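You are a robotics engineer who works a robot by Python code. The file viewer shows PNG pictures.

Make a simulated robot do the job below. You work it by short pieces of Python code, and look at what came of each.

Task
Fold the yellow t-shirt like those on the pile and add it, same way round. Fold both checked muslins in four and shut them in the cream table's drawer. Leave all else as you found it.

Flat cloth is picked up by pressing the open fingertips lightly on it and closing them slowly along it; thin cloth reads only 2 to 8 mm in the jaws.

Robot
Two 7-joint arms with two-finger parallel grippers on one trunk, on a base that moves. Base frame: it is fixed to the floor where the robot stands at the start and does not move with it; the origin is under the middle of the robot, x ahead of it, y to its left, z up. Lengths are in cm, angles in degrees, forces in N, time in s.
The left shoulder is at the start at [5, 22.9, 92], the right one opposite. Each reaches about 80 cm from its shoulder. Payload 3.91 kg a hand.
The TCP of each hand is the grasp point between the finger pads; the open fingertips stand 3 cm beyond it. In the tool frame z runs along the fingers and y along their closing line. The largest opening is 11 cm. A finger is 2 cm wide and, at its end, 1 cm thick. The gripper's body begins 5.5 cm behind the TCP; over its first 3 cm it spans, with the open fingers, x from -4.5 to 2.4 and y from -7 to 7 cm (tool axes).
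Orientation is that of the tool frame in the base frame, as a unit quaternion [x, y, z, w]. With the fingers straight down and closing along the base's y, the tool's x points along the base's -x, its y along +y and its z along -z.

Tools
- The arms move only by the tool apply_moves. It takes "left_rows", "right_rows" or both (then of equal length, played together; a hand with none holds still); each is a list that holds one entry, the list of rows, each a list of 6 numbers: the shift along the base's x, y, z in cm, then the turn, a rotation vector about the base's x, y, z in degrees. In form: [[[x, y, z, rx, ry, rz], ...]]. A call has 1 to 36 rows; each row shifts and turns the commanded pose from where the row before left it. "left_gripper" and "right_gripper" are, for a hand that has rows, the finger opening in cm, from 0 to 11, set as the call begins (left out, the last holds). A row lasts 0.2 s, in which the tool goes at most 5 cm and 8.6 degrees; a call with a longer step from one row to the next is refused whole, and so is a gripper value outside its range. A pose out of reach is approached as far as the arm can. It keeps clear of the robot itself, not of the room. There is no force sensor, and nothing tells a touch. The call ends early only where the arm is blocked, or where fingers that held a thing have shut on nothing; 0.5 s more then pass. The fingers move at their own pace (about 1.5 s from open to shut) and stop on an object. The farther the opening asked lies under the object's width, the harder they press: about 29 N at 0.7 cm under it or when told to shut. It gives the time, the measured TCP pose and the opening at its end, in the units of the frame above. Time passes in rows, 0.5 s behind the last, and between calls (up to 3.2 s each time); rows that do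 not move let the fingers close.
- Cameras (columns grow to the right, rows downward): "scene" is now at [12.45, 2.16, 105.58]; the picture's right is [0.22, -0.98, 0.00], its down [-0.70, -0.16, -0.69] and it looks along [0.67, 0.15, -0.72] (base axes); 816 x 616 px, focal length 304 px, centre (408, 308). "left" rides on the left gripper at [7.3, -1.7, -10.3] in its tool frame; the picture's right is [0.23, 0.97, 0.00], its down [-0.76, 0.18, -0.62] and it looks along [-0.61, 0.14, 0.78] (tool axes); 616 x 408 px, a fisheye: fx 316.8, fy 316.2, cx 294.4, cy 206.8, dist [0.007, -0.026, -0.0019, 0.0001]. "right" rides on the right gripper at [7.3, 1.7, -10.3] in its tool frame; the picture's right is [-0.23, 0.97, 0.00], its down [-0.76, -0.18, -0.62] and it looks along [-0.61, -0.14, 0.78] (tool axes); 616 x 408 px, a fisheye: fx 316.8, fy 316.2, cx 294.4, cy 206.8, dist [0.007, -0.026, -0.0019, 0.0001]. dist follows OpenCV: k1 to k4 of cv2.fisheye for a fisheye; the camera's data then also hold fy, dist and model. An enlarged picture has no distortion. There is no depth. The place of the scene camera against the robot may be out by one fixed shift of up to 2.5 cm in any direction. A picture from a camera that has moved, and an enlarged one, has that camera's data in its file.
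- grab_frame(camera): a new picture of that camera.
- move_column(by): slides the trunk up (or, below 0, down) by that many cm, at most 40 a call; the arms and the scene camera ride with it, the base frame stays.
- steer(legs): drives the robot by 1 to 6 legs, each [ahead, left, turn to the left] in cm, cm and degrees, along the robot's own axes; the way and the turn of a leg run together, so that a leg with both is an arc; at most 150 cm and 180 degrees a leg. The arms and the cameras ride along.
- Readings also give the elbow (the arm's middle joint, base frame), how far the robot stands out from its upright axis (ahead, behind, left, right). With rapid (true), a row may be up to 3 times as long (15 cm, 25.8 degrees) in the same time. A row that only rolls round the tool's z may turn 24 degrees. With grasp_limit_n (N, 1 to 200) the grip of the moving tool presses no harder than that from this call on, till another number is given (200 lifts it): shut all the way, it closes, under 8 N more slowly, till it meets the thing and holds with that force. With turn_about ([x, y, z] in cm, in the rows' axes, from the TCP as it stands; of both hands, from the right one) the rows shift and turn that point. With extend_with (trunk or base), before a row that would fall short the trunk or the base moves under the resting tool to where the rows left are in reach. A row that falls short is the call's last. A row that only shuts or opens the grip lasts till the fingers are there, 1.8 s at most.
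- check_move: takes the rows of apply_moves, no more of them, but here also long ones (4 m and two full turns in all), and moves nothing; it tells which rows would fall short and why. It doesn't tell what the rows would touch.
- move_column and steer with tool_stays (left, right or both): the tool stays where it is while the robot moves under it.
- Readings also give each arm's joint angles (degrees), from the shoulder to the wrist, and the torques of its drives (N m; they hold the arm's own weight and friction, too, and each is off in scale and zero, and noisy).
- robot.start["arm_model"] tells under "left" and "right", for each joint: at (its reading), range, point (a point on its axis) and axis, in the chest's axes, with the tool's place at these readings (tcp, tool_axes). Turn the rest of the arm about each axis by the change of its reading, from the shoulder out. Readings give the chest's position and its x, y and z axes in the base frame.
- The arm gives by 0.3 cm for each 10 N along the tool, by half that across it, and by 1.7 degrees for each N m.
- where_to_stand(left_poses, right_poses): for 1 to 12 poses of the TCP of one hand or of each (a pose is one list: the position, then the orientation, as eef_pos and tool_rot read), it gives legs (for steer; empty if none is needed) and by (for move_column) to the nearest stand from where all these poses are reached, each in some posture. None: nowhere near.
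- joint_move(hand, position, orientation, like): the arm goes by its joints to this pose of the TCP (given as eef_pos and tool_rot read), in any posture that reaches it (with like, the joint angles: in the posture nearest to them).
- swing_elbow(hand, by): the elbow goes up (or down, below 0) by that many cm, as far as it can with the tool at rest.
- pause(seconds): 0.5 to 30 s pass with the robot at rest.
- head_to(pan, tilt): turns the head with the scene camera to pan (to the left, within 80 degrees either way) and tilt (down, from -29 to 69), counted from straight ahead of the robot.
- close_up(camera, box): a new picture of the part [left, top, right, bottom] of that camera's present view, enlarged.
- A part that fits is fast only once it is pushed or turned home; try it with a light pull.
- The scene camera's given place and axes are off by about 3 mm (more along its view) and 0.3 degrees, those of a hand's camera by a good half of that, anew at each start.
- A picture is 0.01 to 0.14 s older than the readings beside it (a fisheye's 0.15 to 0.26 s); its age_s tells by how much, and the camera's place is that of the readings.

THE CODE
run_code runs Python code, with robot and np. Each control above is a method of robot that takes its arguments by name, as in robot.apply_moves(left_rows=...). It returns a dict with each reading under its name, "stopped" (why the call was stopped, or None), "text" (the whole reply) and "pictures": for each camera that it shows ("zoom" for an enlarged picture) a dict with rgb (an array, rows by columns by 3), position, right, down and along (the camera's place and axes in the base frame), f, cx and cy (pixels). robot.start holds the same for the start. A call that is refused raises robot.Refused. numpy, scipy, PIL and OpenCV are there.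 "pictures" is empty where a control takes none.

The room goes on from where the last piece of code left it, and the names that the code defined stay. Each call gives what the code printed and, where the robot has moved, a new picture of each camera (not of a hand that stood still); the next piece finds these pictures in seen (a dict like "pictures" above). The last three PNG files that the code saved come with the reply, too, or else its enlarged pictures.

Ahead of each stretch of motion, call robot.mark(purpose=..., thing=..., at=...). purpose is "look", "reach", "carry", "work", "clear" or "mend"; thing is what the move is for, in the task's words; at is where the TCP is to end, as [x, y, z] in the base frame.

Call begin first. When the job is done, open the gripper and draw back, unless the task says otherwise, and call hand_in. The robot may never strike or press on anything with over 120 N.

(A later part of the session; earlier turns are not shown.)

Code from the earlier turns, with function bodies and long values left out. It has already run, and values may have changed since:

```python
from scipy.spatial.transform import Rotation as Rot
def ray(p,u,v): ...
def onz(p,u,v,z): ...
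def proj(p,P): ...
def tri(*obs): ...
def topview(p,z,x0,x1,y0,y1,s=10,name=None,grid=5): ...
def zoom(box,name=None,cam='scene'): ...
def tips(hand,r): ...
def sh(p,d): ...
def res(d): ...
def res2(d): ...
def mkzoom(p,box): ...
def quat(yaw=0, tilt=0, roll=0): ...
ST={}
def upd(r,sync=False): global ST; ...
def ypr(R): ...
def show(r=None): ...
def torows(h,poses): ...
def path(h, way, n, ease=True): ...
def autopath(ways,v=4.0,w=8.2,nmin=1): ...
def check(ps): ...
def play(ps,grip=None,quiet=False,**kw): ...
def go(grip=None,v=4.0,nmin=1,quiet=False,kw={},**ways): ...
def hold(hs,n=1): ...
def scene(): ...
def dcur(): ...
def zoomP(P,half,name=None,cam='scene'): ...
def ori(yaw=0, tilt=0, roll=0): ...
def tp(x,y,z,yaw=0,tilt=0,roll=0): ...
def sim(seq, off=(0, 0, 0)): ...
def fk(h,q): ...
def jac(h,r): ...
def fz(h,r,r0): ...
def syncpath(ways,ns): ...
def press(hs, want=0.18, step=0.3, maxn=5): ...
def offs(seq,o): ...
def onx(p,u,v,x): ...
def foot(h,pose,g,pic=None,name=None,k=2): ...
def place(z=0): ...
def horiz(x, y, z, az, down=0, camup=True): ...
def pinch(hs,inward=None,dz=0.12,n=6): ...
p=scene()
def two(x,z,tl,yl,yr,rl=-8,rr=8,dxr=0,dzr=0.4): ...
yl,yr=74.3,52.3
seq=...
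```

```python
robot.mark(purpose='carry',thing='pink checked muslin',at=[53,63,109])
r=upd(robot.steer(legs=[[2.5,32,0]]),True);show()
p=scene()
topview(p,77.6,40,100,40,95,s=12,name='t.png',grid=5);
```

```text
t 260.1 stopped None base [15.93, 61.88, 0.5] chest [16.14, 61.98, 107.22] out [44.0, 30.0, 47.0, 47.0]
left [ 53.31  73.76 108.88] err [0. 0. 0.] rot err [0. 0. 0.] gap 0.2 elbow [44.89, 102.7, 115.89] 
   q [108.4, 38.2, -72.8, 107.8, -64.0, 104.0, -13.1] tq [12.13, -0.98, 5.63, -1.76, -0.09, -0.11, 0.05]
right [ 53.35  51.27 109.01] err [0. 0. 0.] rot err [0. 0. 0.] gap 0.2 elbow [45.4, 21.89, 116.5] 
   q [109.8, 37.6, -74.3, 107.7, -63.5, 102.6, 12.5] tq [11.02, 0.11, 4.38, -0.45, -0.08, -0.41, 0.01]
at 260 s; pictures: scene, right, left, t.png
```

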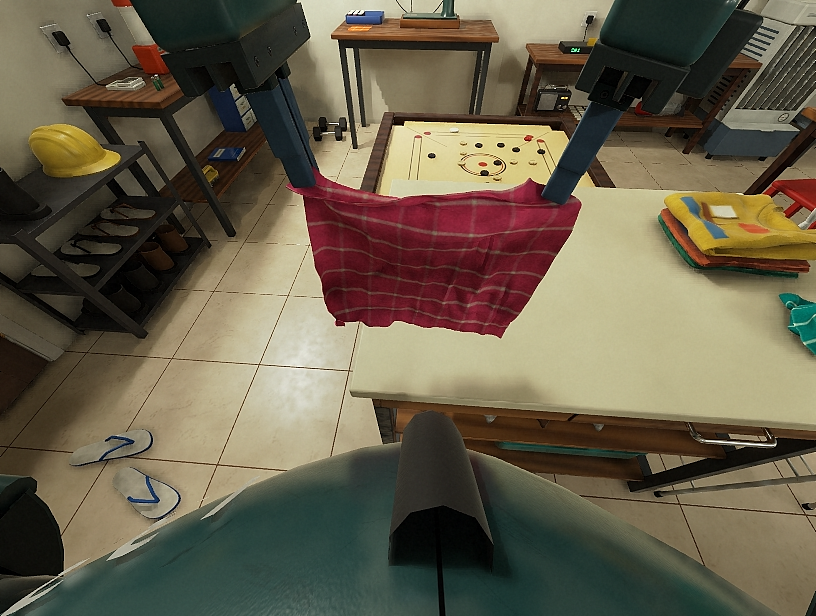

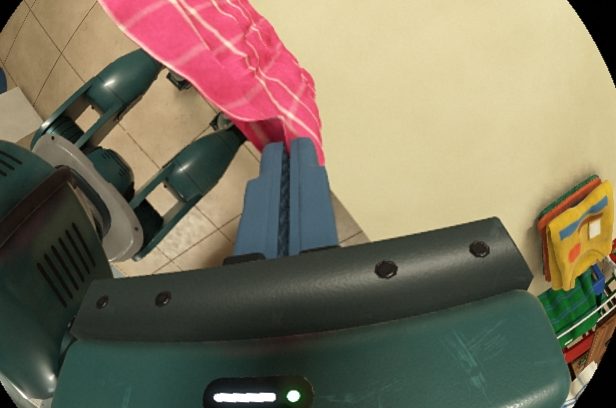

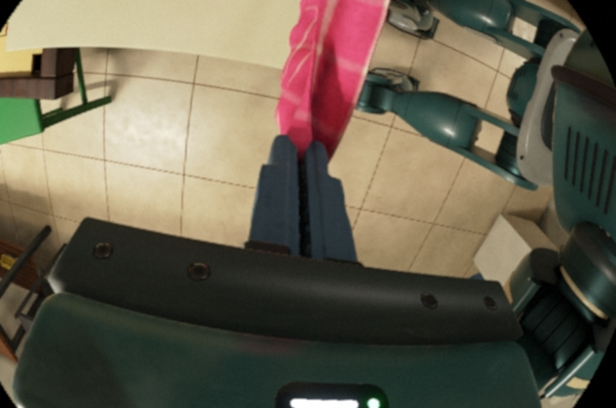

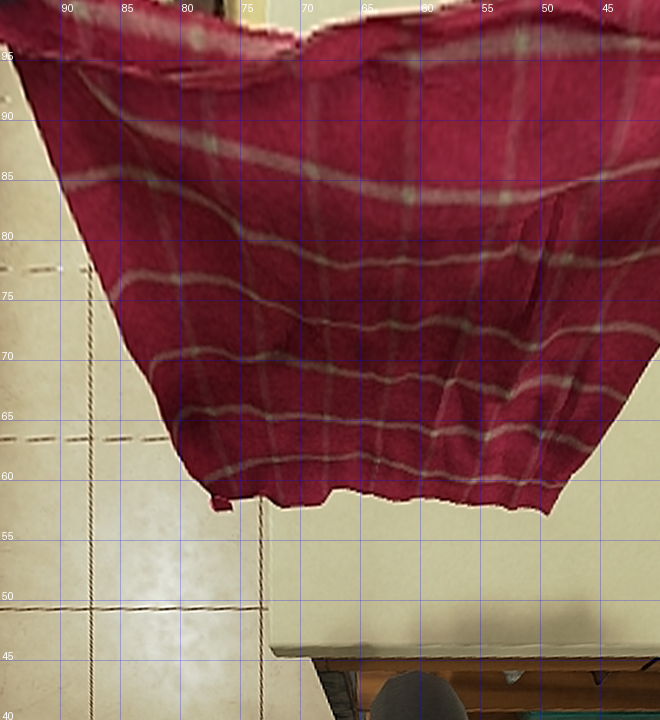

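```python
yl,yr=74.2,52.2
seq=[two(x,z,t,yl,yr) for x,z,t in [(47,105.3,0),(43,102,0),(42.7,93,-5),(50,86,-8),(62,82.5,-8),(73,81.3,-6)]]
ps=autopath({h:[s[h] for s in seq] for h in('left','right')},v=2.8)
print(len(ps['left']),check(ps))
robot.mark(purpose='work',thing='pink checked muslin',at=[73,63,84.3])
r=play(ps)
p=scene()
z=zoomP((60,63,78),110,'z.png')
topview(z,77.75,42,80,44,82,s=20,name='t.png',grid=2);
```

```text
28 every row is in reach
t 266.5 stopped None base [15.93, 61.9, 0.5] chest [16.14, 62.02, 107.24] out [65.0, 30.0, 38.0, 37.0]
left [73.34 74.69 84.24] err [ 0.03  0.07 -0.01] rot err [-0.22  0.08 -0.23] gap 0.2 elbow [50.53, 94.18, 104.2] 
   q [83.8, 20.6, -86.6, 58.9, -85.4, 87.9, -53.1] tq [17.76, 1.02, 5.46, 1.2, -0.03, -0.09, 0.09]
right [73.33 51.86 84.69] err [0.02 0.08 0.04] rot err [-0.07  0.09  0.22] gap 0.2 elbow [51.22, 31.4, 104.81] 
   q [85.2, 18.6, -88.5, 58.6, -83.8, 87.2, -30.7] tq [16.39, 0.69, 4.02, 2.17, -0.09, -0.3, 0.09]
at 267 s; pictures: scene, right, left, z.png, t.png
```

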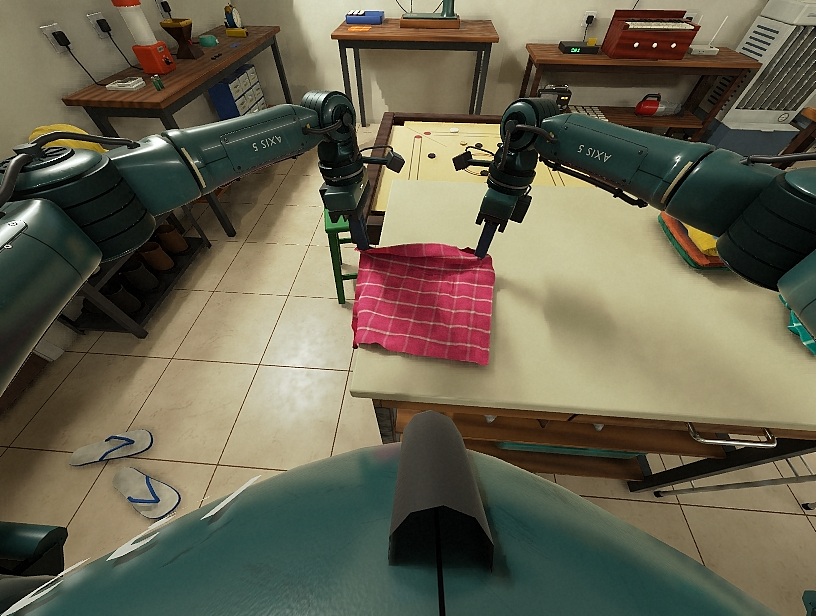

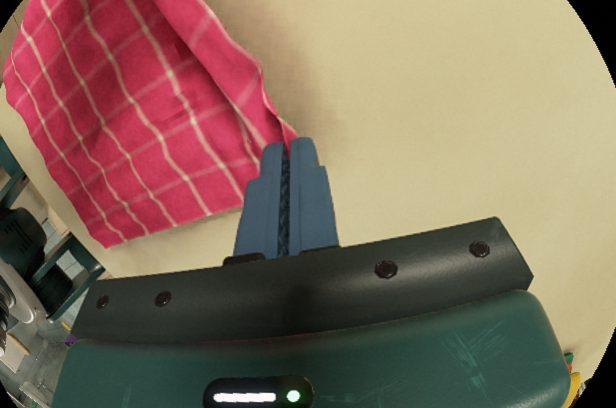

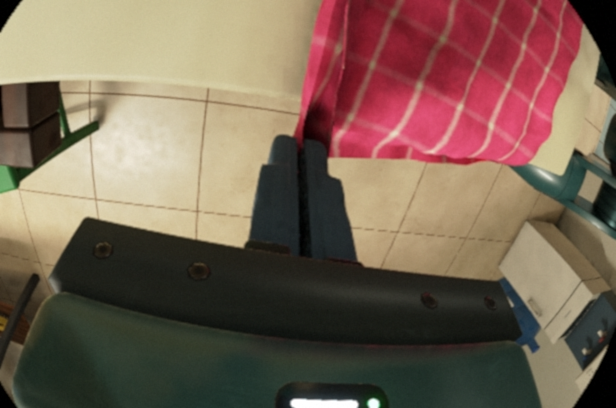

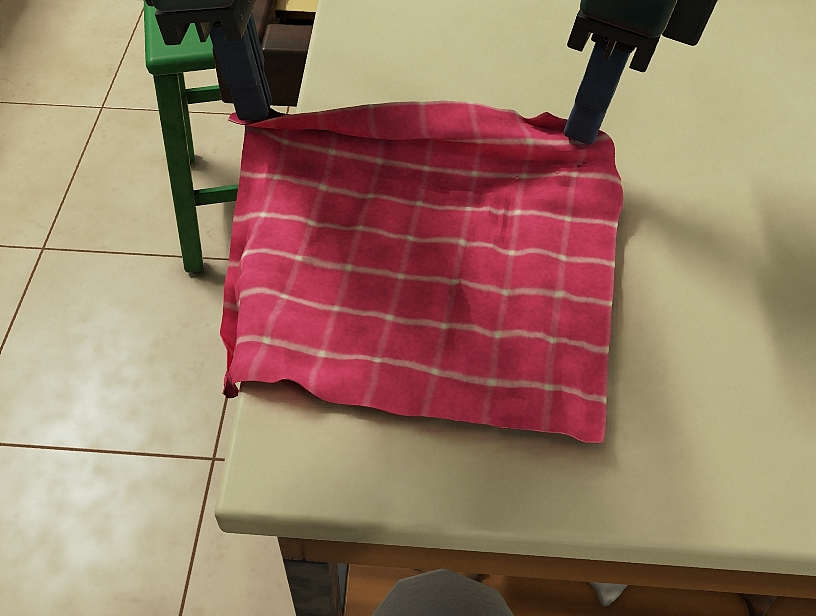

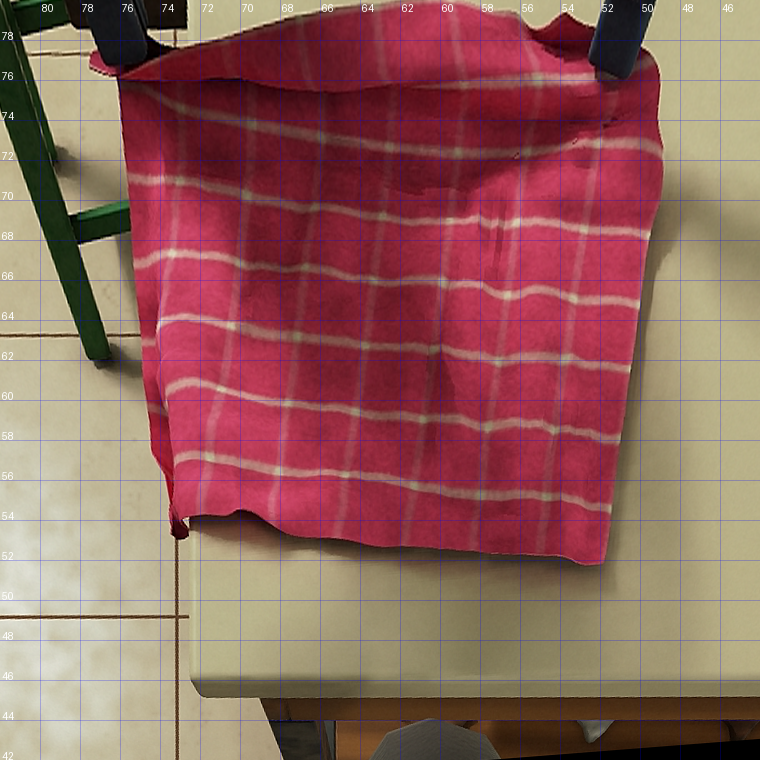

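```python
L=[tp(x,y,z,yaw=a,tilt=t,roll=-8) for x,y,z,a,t in [(71.2,74.3,83.8,90,0),(67,74.5,84.9,88,10),(62.5,74.8,83.3,86,20),(59.3,75.0,79.6,85,28)]]
Rr=[tp(x,y,z,yaw=a,tilt=t,roll=8) for x,y,z,a,t in [(70.5,52.3,85.5,-108,0),(65,52.6,87,-105,10),(58.5,52.9,84.7,-102,20),(54.6,53.1,79.9,-100,30)]]
ps=syncpath({'left':L,'right':Rr},[3,3,4,4])
print(check(ps))
robot.mark(purpose='work',thing='pink checked muslin',at=[55.5,64,82.3])
r=play(ps)
z=zoomP((59,63,78),90,'z.png')
topview(z,77.9,46,74,46,80,s=22,name='t.png',grid=2);
```

```text
every row is in reach
t 270.1 stopped None base [15.93, 61.9, 0.5] chest [16.13, 61.99, 107.17] out [45.0, 30.0, 51.0, 48.0]
left [57.92 75.35 82.17] err [ 0.03 -0.02 -0.05] rot err [-0.07  0.1  -0.12] gap 0.2 elbow [42.59, 106.82, 102.89] 
   q [79.7, 48.1, -96.8, 128.4, -132.2, 72.6, -5.9] tq [10.69, 1.17, 5.73, 1.45, -0.72, 0.17, 0.11]
right [53.05 52.84 82.51] err [-0.05  0.1   0.04] rot err [ 0.16  0.28 -0.08] gap 0.2 elbow [46.19, 20.91, 103.5] 
   q [82.7, 39.9, -103.0, 136.3, -137.8, 80.5, 25.7] tq [10.25, 1.12, 3.86, 2.52, -0.47, -0.01, 0.0]
at 270 s; pictures: scene, right, left, z.png, t.png
```

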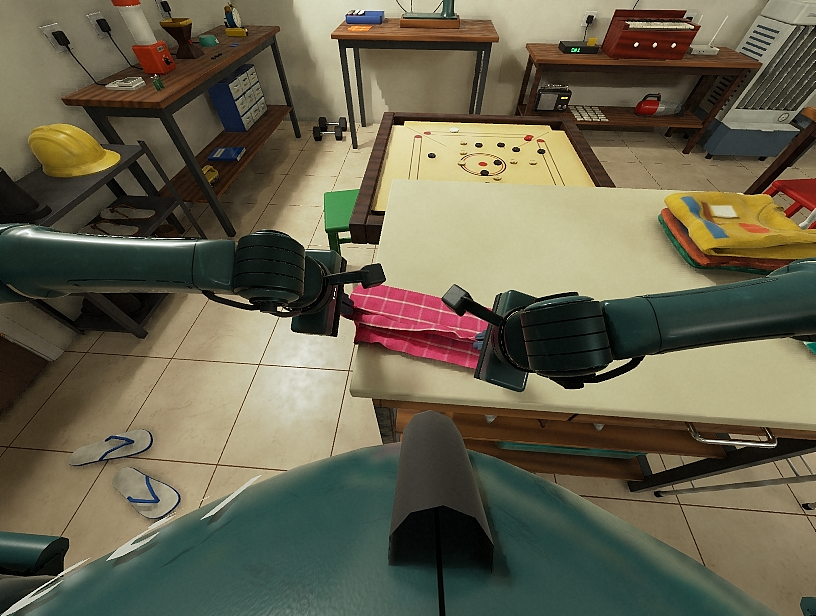

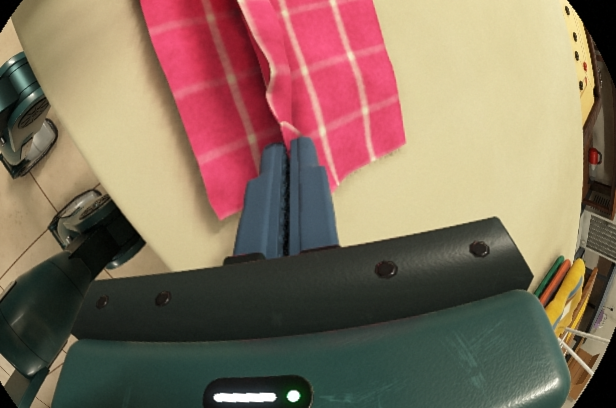

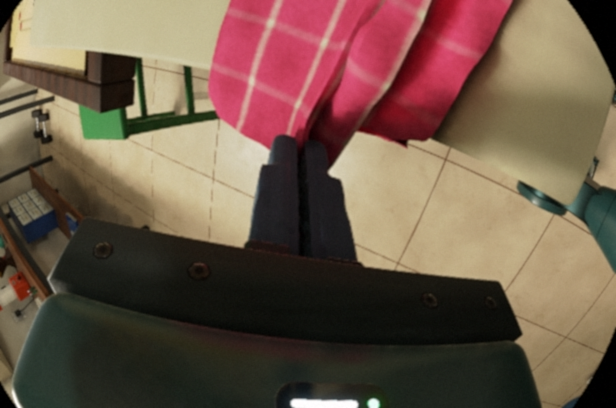

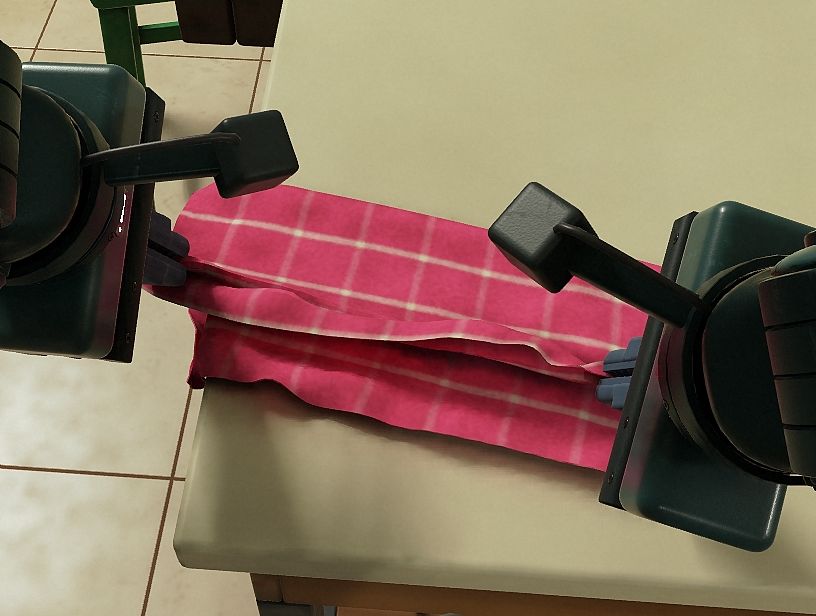

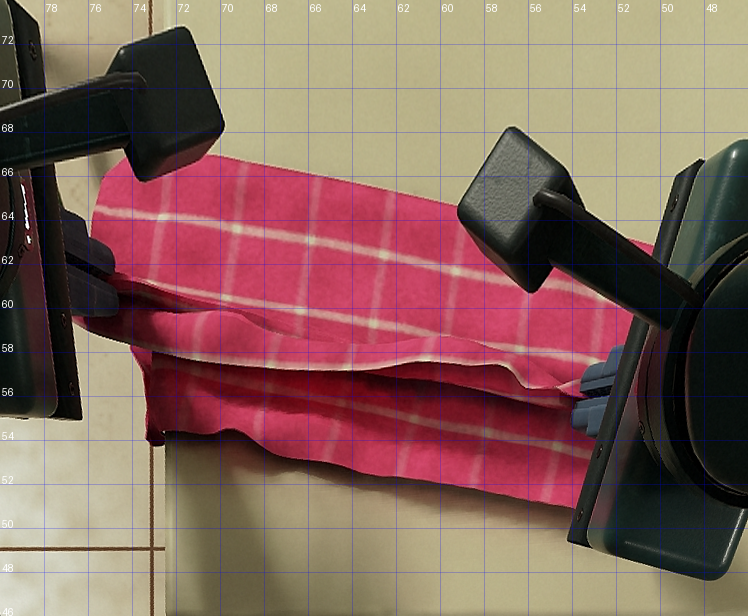

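```python
robot.mark(purpose='clear',thing='pink checked muslin',at=[55,84,84])
L=[tp(x,y,z,yaw=85,tilt=t,roll=ro) for x,y,z,t,ro in [(59.0,75.1,79.4,28,-8),(58.2,75.3,79.4,28,-8),(56.3,77.5,79.6,25,-12),(55.5,83,81,15,-25)]]
Rr=[tp(x,y,z,yaw=-100,tilt=t,roll=8) for x,y,z,t in [(54.0,53.1,79.8,30),(53.3,53.0,79.8,30),(51.3,51.5,80.3,28),(50,44,86,15)]]
ps=syncpath({'left':L,'right':Rr},[2,2,3,4])
print(check(ps))
r=play(ps,grip={'left':2.8,'right':2.6})
z=zoomP((58,63,78),90,'z.png')
topview(z,77.9,46,74,46,80,s=22,name='t.png',grid=2);
```

```text
every row is in reach
t 273.0 stopped None base [15.94, 61.9, 0.5] chest [16.13, 61.99, 107.18] out [43.0, 30.0, 59.0, 56.0]
left [54.81 84.26 83.63] err [0.09 0.04 0.  ] rot err [-0.23  0.09 -0.07] gap 2.82 elbow [30.5, 114.51, 105.48] 
   q [81.3, 75.1, -95.2, 127.4, -97.0, 51.6, -40.1] tq [7.72, 0.59, 6.03, 1.27, -0.1, -0.37, 0.11]
right [49.24 43.62 88.88] err [0.02 0.02 0.01] rot err [-0.29 -0.07  0.01] gap 2.58 elbow [36.62, 12.09, 108.0] 
   q [93.7, 64.5, -94.3, 143.1, -103.4, 78.0, 1.6] tq [7.43, -0.72, 3.57, 0.91, -0.47, -0.33, 0.12]
at 273 s; pictures: scene, right, left, z.png, t.png
```

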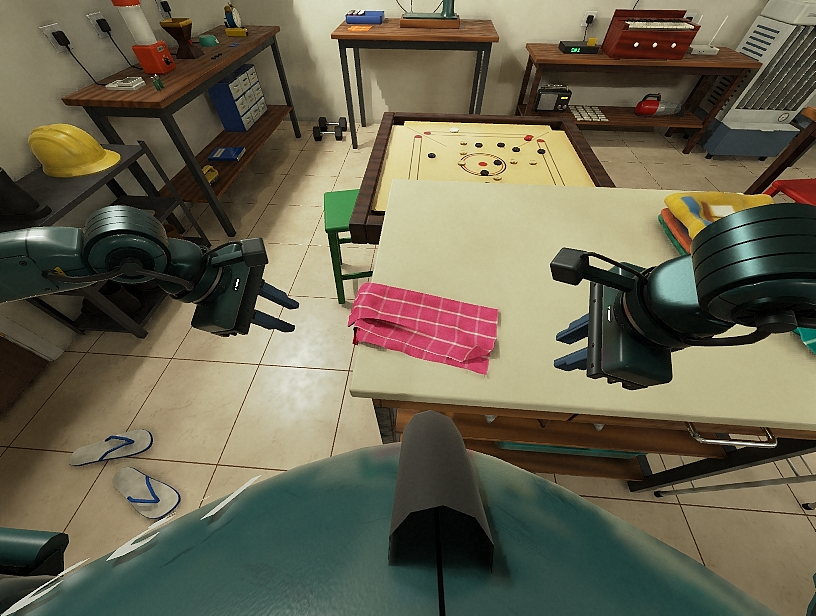

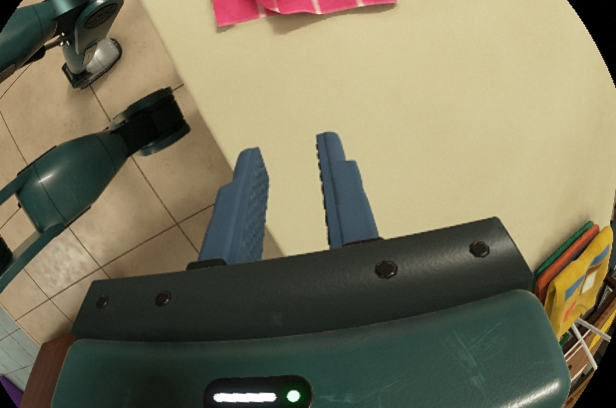

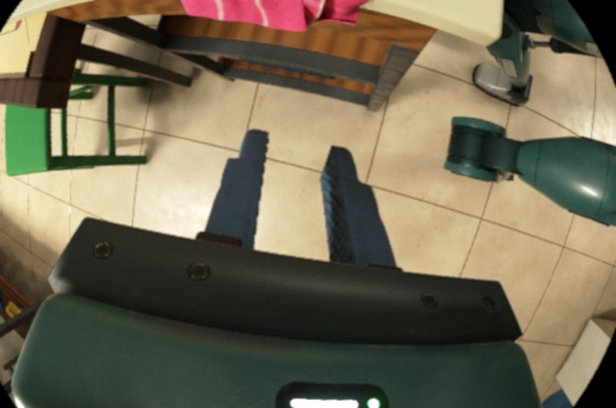

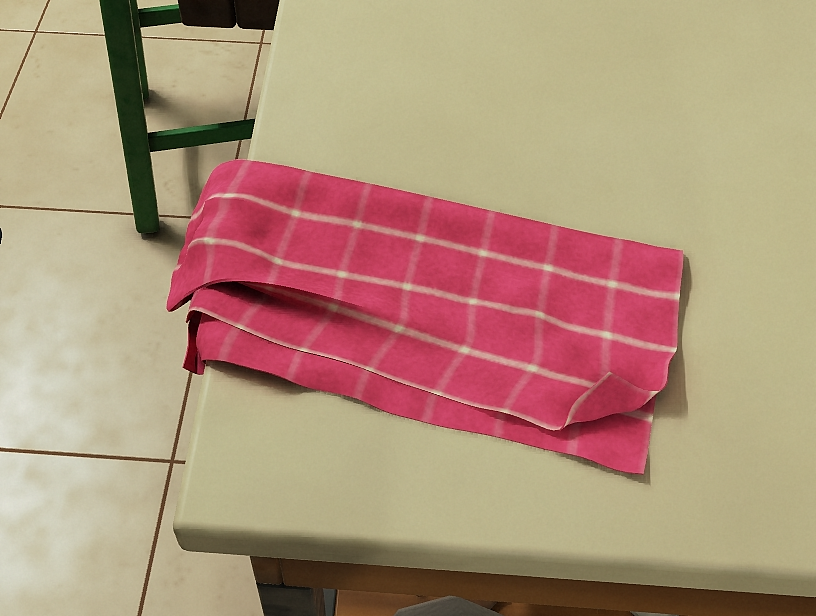

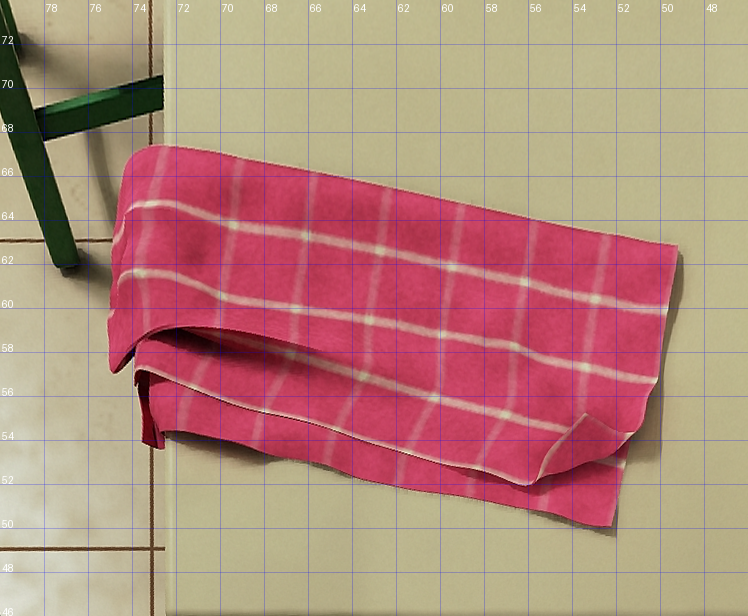

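```python
zs=zoomP((54,54,78.5),28,'z.png')
zr=zoom([205,0,345,100],'z2.png','right')
zs2=zoomP((60,73,77),42,'z3.png')
print(zr['rgb'].shape)
```

```text
(616, 616, 3)
at 273 s; pictures: z.png, z2.png, z3.png
```

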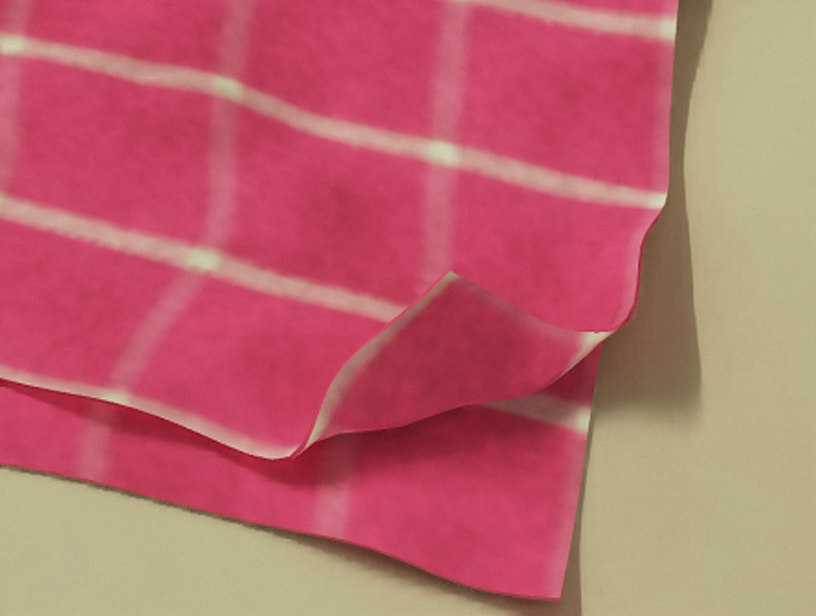

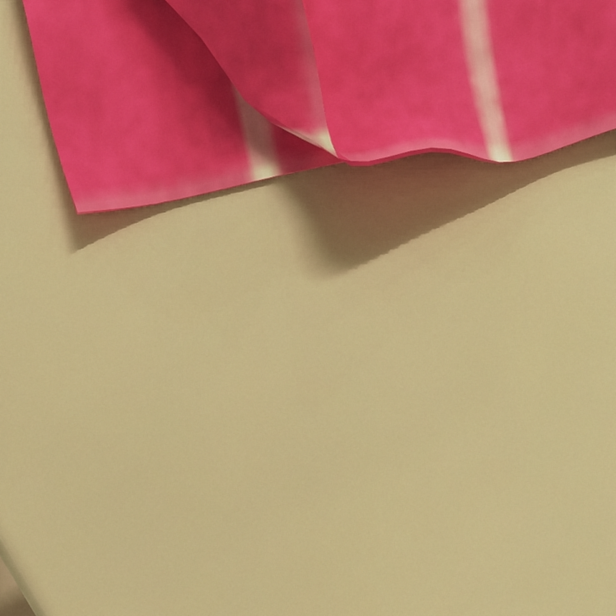

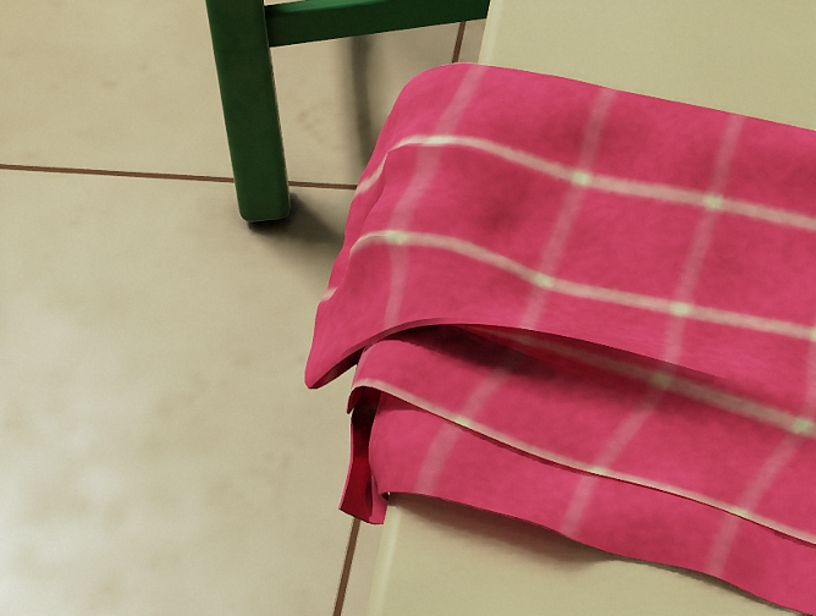

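```python
print(tri((zs,605,335),(zr,333,148)),tri((zs,665,202),(zr,497,158)),tri((zs,560,598),(zr,78,212)))
S=tri((zs,605,335),(zr,333,148))[0]
o,d=ray(zs,450,272)
for z_ in (79,79.5,80,80.5,81,81.5):
    X=o+d*(z_-o[2])/d[2];print(X.round(1),np.linalg.norm(X-S).round(2))
print(onz(zs2,440,395,78.1),onz(zs2,470,425,78.1),onz(zs2,500,345,78.1),onz(zs2,500,325,78.8))
```

```text
(array([53.93, 51.3 , 78.41]), [0.07, 0.07]) (array([56.46, 50.12, 78.1 ]), [0.08, 0.08]) (array([49.86, 52.21, 78.2 ]), [0.09, 0.09])
[54.5 53.6 79. ] 2.47
[54.2 53.7 79.5] 2.68
[53.9 53.8 80. ] 3.0
[53.6 53.9 80.5] 3.39
[53.3 54.1 81. ] 3.84
[52.9 54.2 81.5] 4.33
[56.92 71.76 78.1 ] [56.17 70.95 78.1 ] [58.42 70.59 78.1 ] [58.49 70.54 78.8 ]
at 273 s; pictures: none, as the robot has not moved
```

```python
robot.mark(purpose='work',thing='pink checked muslin',at=[57,62,81.3])
L=[tp(56.3,76,81.5,yaw=85,tilt=8,roll=-20),tp(57.0,70.6,80.2,yaw=82,tilt=0,roll=-18),tp(57.2,70.0,78.2,yaw=80,tilt=0,roll=-18)]
Rr=[tp(54.5,50,84,yaw=-100,tilt=8,roll=14),tp(57,54.6,81.3,yaw=-90,tilt=0,roll=18),tp(56.6,54.8,79.1,yaw=-85,tilt=0,roll=18)]
ps=syncpath({'left':L,'right':Rr},[3,3,3])
print(check(ps))
r=play(ps,grip={'left':0,'right':0})
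z=zoomP((57,62,78),75,'z.png')
zl=zoom([200,60,440,220],'z2.png','left')
```

```text
every row is in reach
t 275.2 stopped None base [15.93, 61.9, 0.5] chest [16.12, 62.0, 107.21] out [47.0, 30.0, 48.0, 48.0]
left [57.23 70.94 81.06] err [0.03 0.01 0.01] rot err [0.12 0.06 0.3 ] gap 0.03 elbow [45.29, 104.0, 103.92] 
   q [82.8, 41.0, -96.5, 110.6, -92.4, 64.8, -31.5] tq [12.58, 0.78, 6.08, 1.44, 0.14, -0.17, 0.12]
right [56.56 53.92 81.92] err [-0.04  0.05 -0.03] rot err [ 0.07 -0.01 -0.08] gap 0.0 elbow [45.8, 20.3, 104.5] 
   q [84.2, 41.4, -96.9, 112.9, -92.5, 64.6, -23.8] tq [11.41, 1.03, 5.04, 2.21, -0.06, -0.65, 0.15]
at 276 s; pictures: scene, right, left, z.png, z2.png
```

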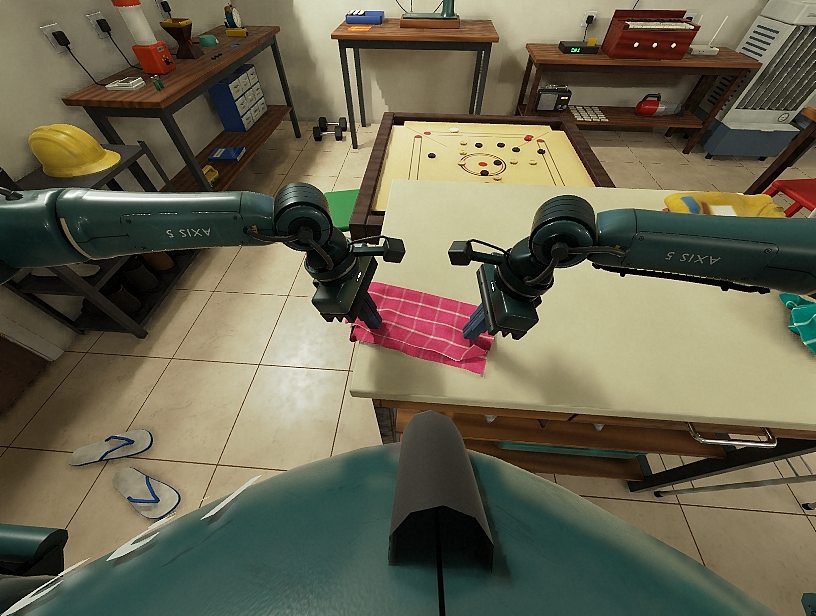

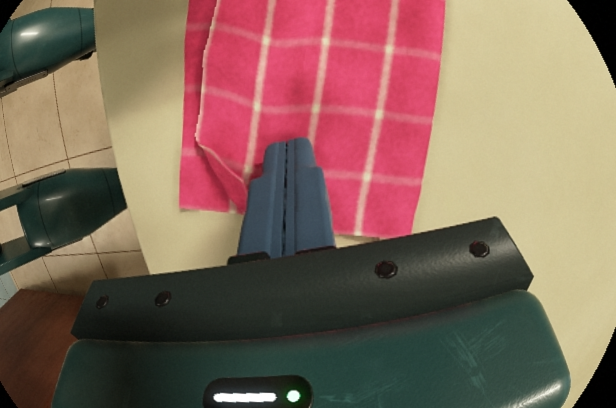

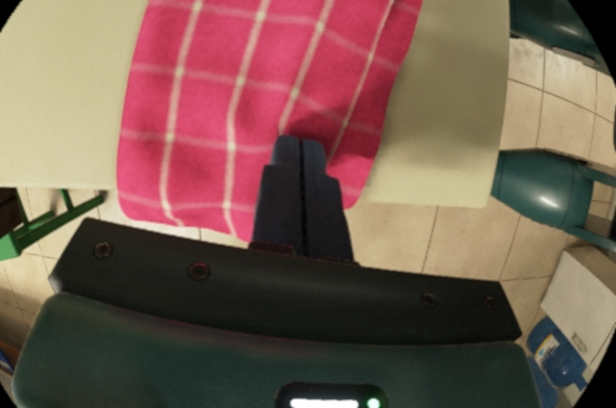

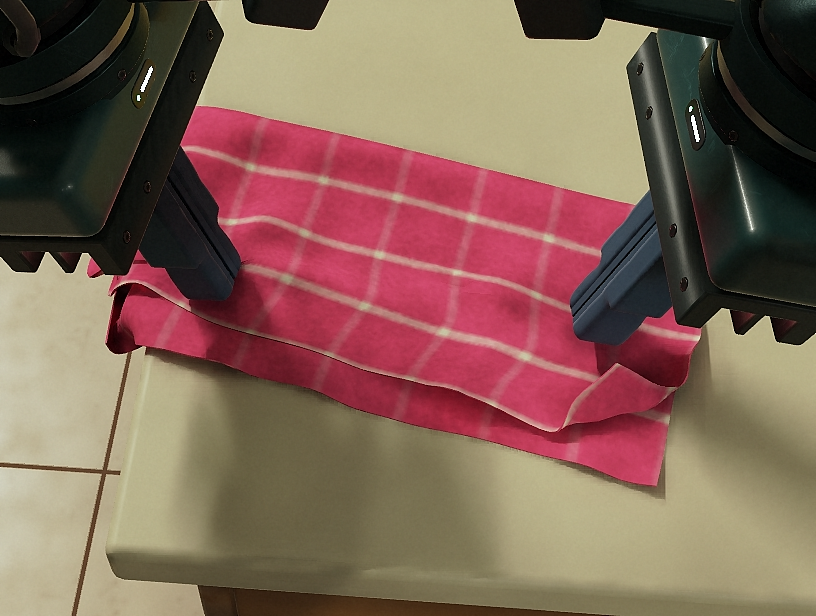

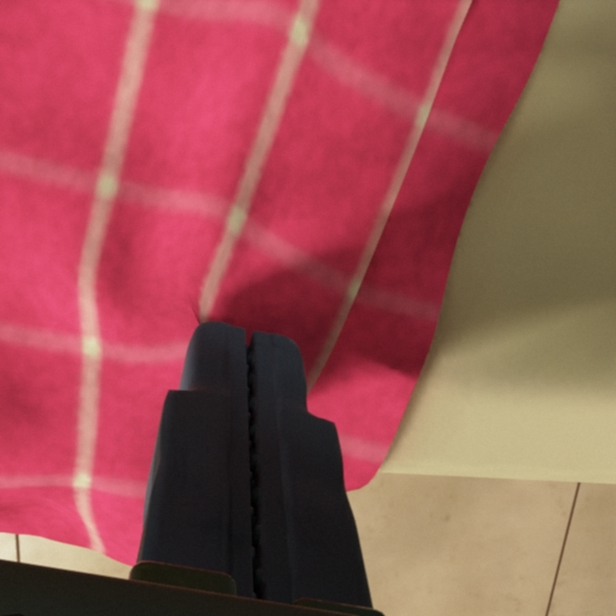

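```python
L=[tp(57.1,70.0,78.05,yaw=80,roll=-18),tp(56.2,70.15,78.05,yaw=80,roll=-18),tp(55.3,70.3,78.05,yaw=80,roll=-18)]
Rr=[tp(55.4,54.3,79.05,yaw=-85,roll=18),tp(53.5,53.6,78.95,yaw=-85,roll=18),tp(51.7,52.9,78.7,yaw=-85,roll=18)]
ps=syncpath({'left':L,'right':Rr},[2,2,2])
r=play(ps)
z=zoomP((57,62,78),75,'z.png')
```

```text
t 277.3 stopped None base [15.93, 61.9, 0.5] chest [16.11, 61.98, 107.2] out [46.0, 30.0, 49.0, 51.0]
left [55.36 71.22 81.09] err [ 0.06 -0.01  0.19] rot err [0.12 0.04 0.14] gap 0.0 elbow [44.61, 104.79, 103.91] 
   q [82.6, 43.0, -96.8, 115.0, -94.3, 64.5, -28.8] tq [10.04, 0.81, 4.94, 1.0, 0.12, 0.03, 0.03]
right [51.65 51.99 81.54] err [-0.05  0.02 -0.01] rot err [-0.07 -0.17 -0.18] gap 0.0 elbow [43.41, 17.62, 104.31] 
   q [83.2, 48.0, -98.1, 124.4, -97.4, 64.2, -18.1] tq [10.39, 1.28, 4.76, 2.7, -0.05, -0.5, 0.13]
at 277 s; pictures: scene, right, left, z.png
```

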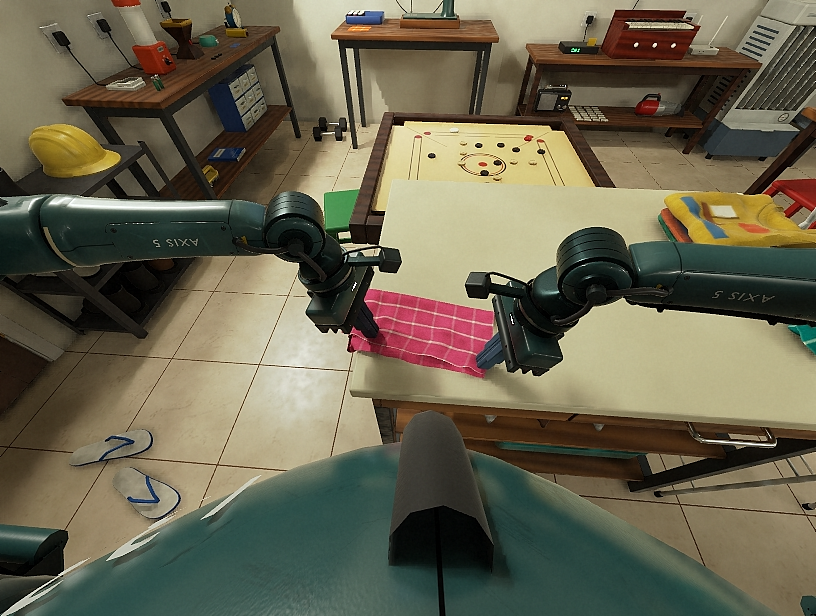

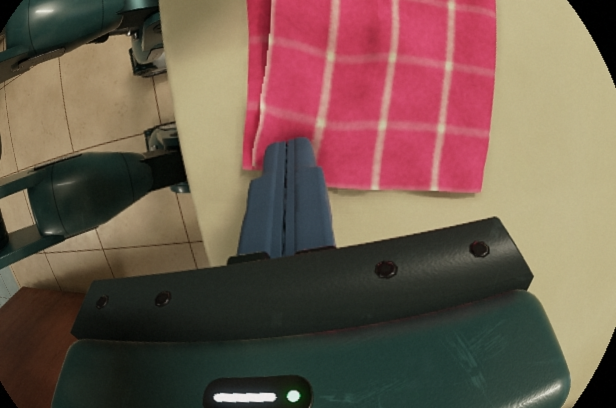

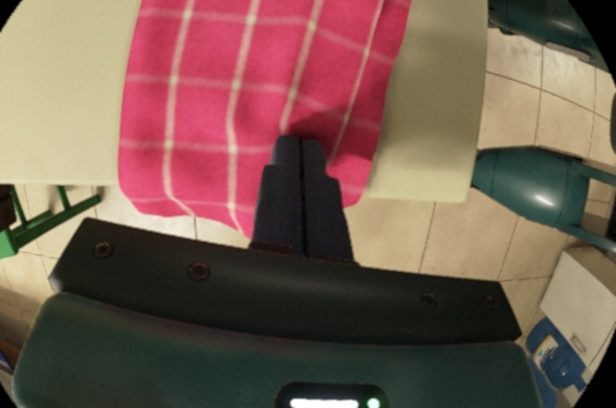

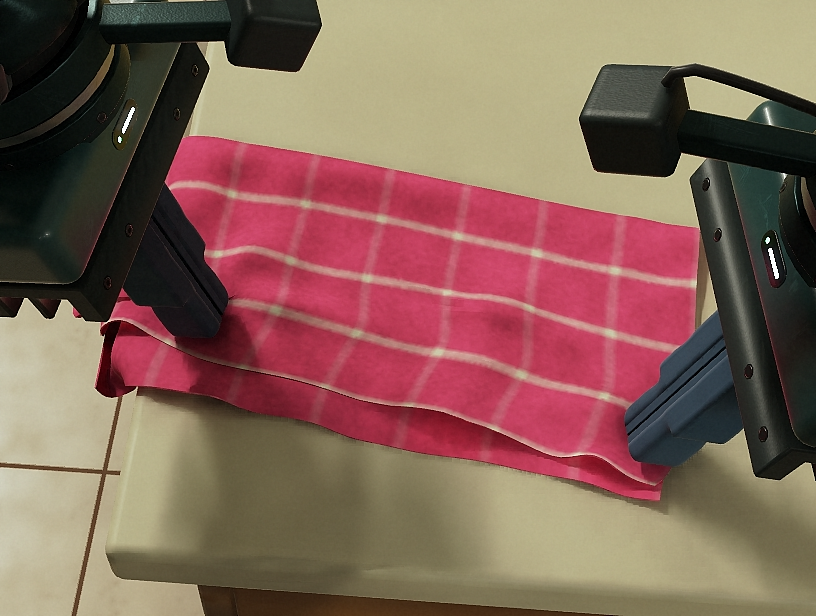

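```python
def side(x,y,z,roll,psi=0,cam=0):
    # fingertips at x,y,z; roll -90: fingers point -y, closing upright; psi turns the whole about z
    R=Rot.from_euler('z',psi,degrees=True)*ori(cam,0,roll)
    return (np.array([x,y,z],float)-3*R.as_matrix()[:,2],R)
for cam in (0,180):
    seq=[{'left':s} for s in [tp(55.5,72,81,yaw=80 if cam==0 else 90,roll=-22),side(57,78,81,-60,0,40 if cam==0 else 135),side(59,79,76.5,-105,-6,cam),side(59,73.2,77,-105,-6,cam),side(59,72,84,-70,-6,cam),side(58,63,88,-20,-6,cam),side(57,55,80,35,-6,cam)]]
    print(cam,sim(seq))
```

```text
0 left hand would fall short: row 3, 4, 5, 7 (row 3: joint 6, 7 at its end (1 is at the shoulder); short by 1.4 cm and 12.0 degrees; no clear posture reaches the last pose from here; it does with the base -7.1 cm ahead and -7.1 to the left; it does with the tool turned by [-30.0, 3.0, 0.0] degrees about the base axes; with extend_with the robot looks for a place from which the rows are in reach)
180 left hand would fall short: row 7 (row 7: the arm would meet the other arm; short by 3.9 cm and 16.0 degrees; no clear posture reaches the last pose from here; it does with the base -7.1 cm ahead and -7.1 to the left; it does with the tool turned by [-10.0, 10.0, 6.0] degrees about the base axes; with extend_with the robot looks for a place from which the rows are in reach)
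at 277 s; pictures: scene
```

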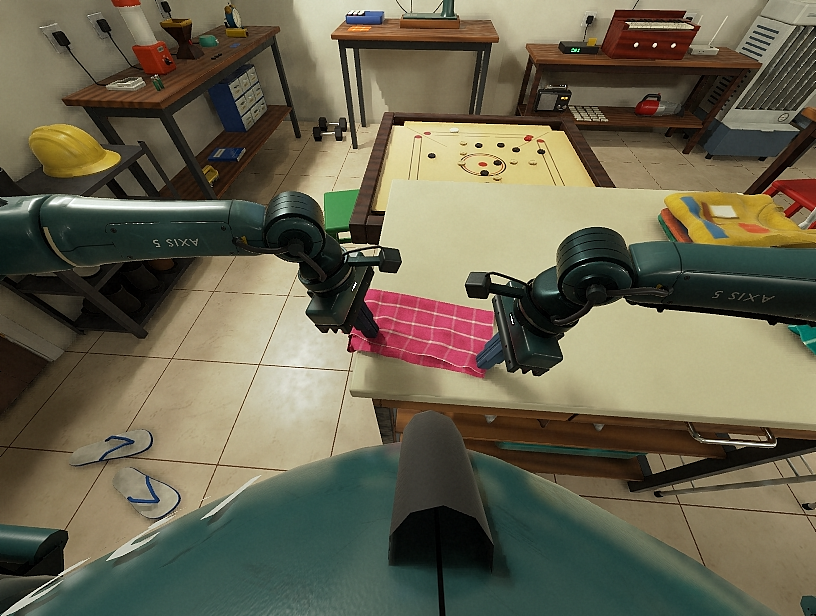

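```python
robot.mark(purpose='reach',thing='pink checked muslin',at=[59,82,76])
L=[tp(55.3,70.6,80,yaw=82,roll=-20),side(56.5,75.5,82,-45,0,112),side(58,79,80,-80,-3,155),side(59,78.5,76.8,-102,-6,180)]
Rr=[tp(51.6,52.6,80.5,yaw=-85,roll=18),tp(50,46,85,yaw=-80,roll=15),tp(48,39,89,yaw=-70,roll=12),tp(47,36,90,yaw=-65,roll=10)]
ps=syncpath({'left':L,'right':Rr},[2,6,7,5])
print(check(ps),[round(float(np.linalg.norm(r_[3:])),1) for r_ in torows('left',ps['left'])])
```

```text
every row is in reach [1.4, 1.4, 6.5, 6.5, 6.5, 6.5, 6.5, 6.5, 7.7, 7.7, 7.7, 7.7, 7.7, 7.7, 7.7, 6.7, 6.7, 6.7, 6.7, 6.7]
at 277 s; pictures: scene
```

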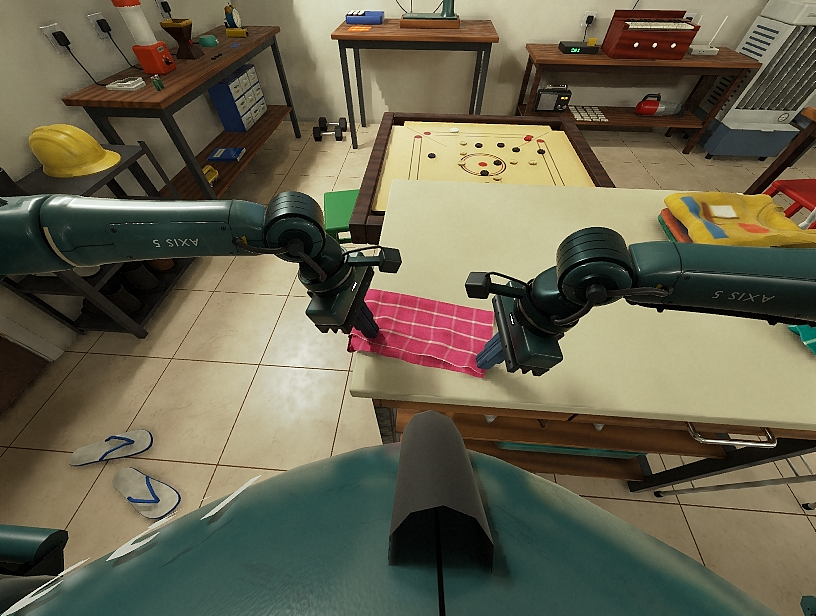

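```python
r=play({h:ps[h][:3] for h in ps},quiet=True)
r=play({h:ps[h][3:] for h in ps},grip={'left':5.0})
zs=zoomP((58,63,78),90,'z.png')
topview(zs,77.9,46,74,46,80,s=22,name='t.png',grid=2);
zl=zoom([190,0,430,200],'z2.png','left')
```

```text
t 282.3 stopped None base [15.93, 61.9, 0.5] chest [16.13, 62.01, 107.2] out [55.0, 30.0, 49.0, 59.0]
left [59.21 81.46 76.13] err [-0.1   0.04 -0.05] rot err [-0.34  0.36 -0.07] gap 4.96 elbow [37.7, 104.89, 90.2] 
   q [44.1, 43.3, -80.2, 57.3, -1.4, 89.0, -37.2] tq [11.96, 4.76, 4.82, 2.21, 0.74, 0.47, -0.01]
right [46.98 35.56 92.9 ] err [-0.02  0.08 -0.05] rot err [ 0.2  -0.22 -0.16] gap 0.0 elbow [28.23, 8.9, 108.22] 
   q [97.8, 81.0, -87.9, 135.3, -76.6, 87.5, -59.6] tq [5.71, -0.51, 3.91, 1.05, -0.07, -0.38, 0.03]
at 282 s; pictures: scene, right, left, z.png, t.png, z2.png
```

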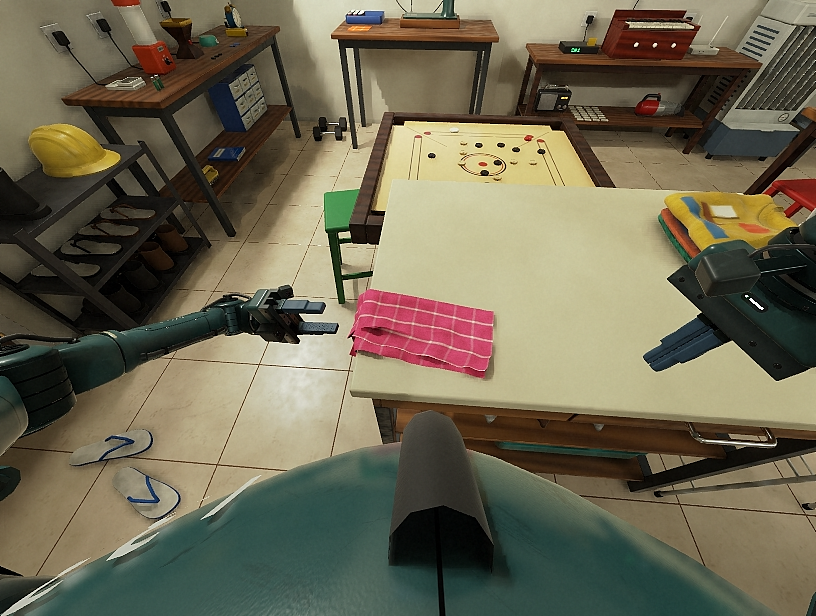

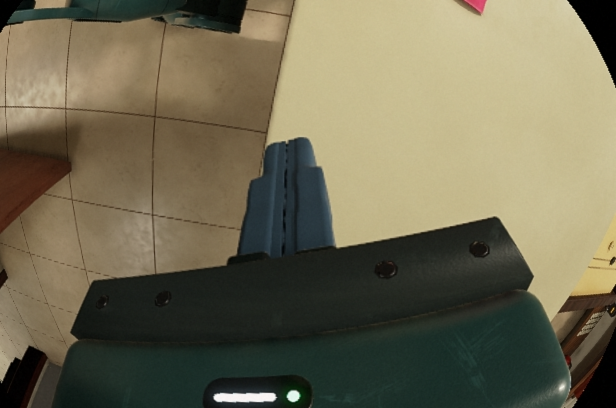

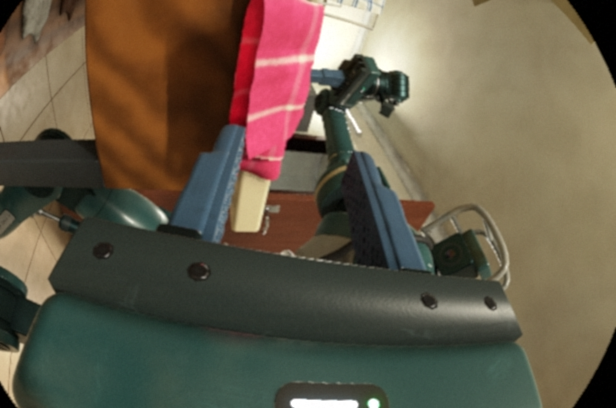

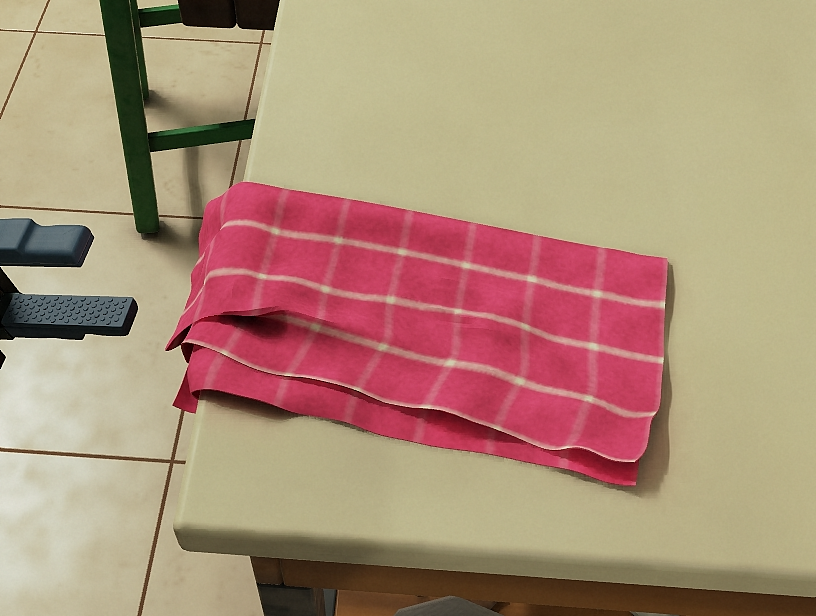

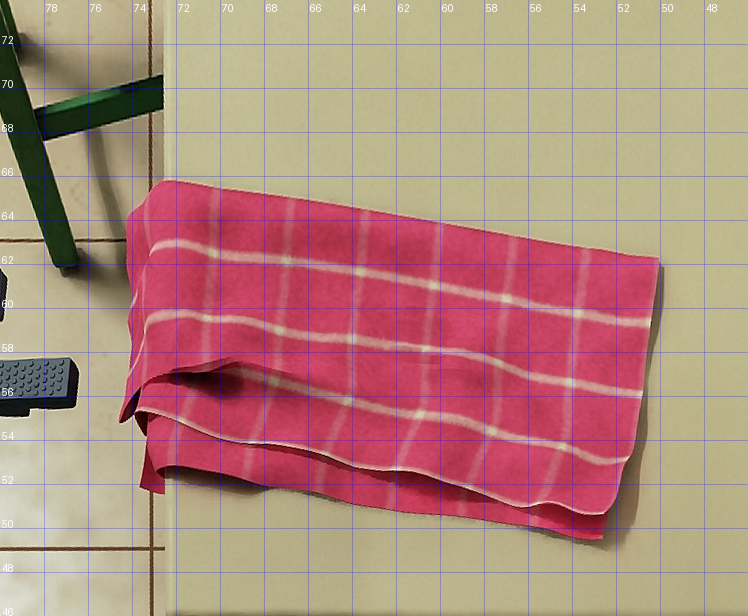

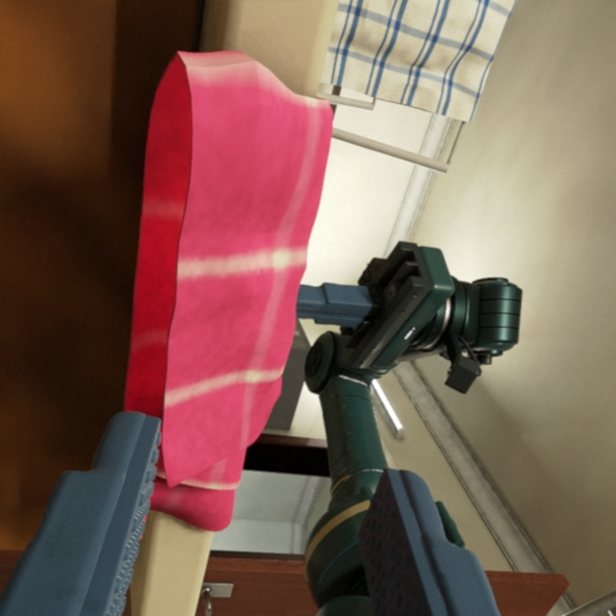

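```python
zs2=zoomP((58,73,76.5),40,'z.png')
zl2=zoom([200,0,360,200],'z2.png','left')
```

```text
at 282 s; pictures: z.png, z2.png
```

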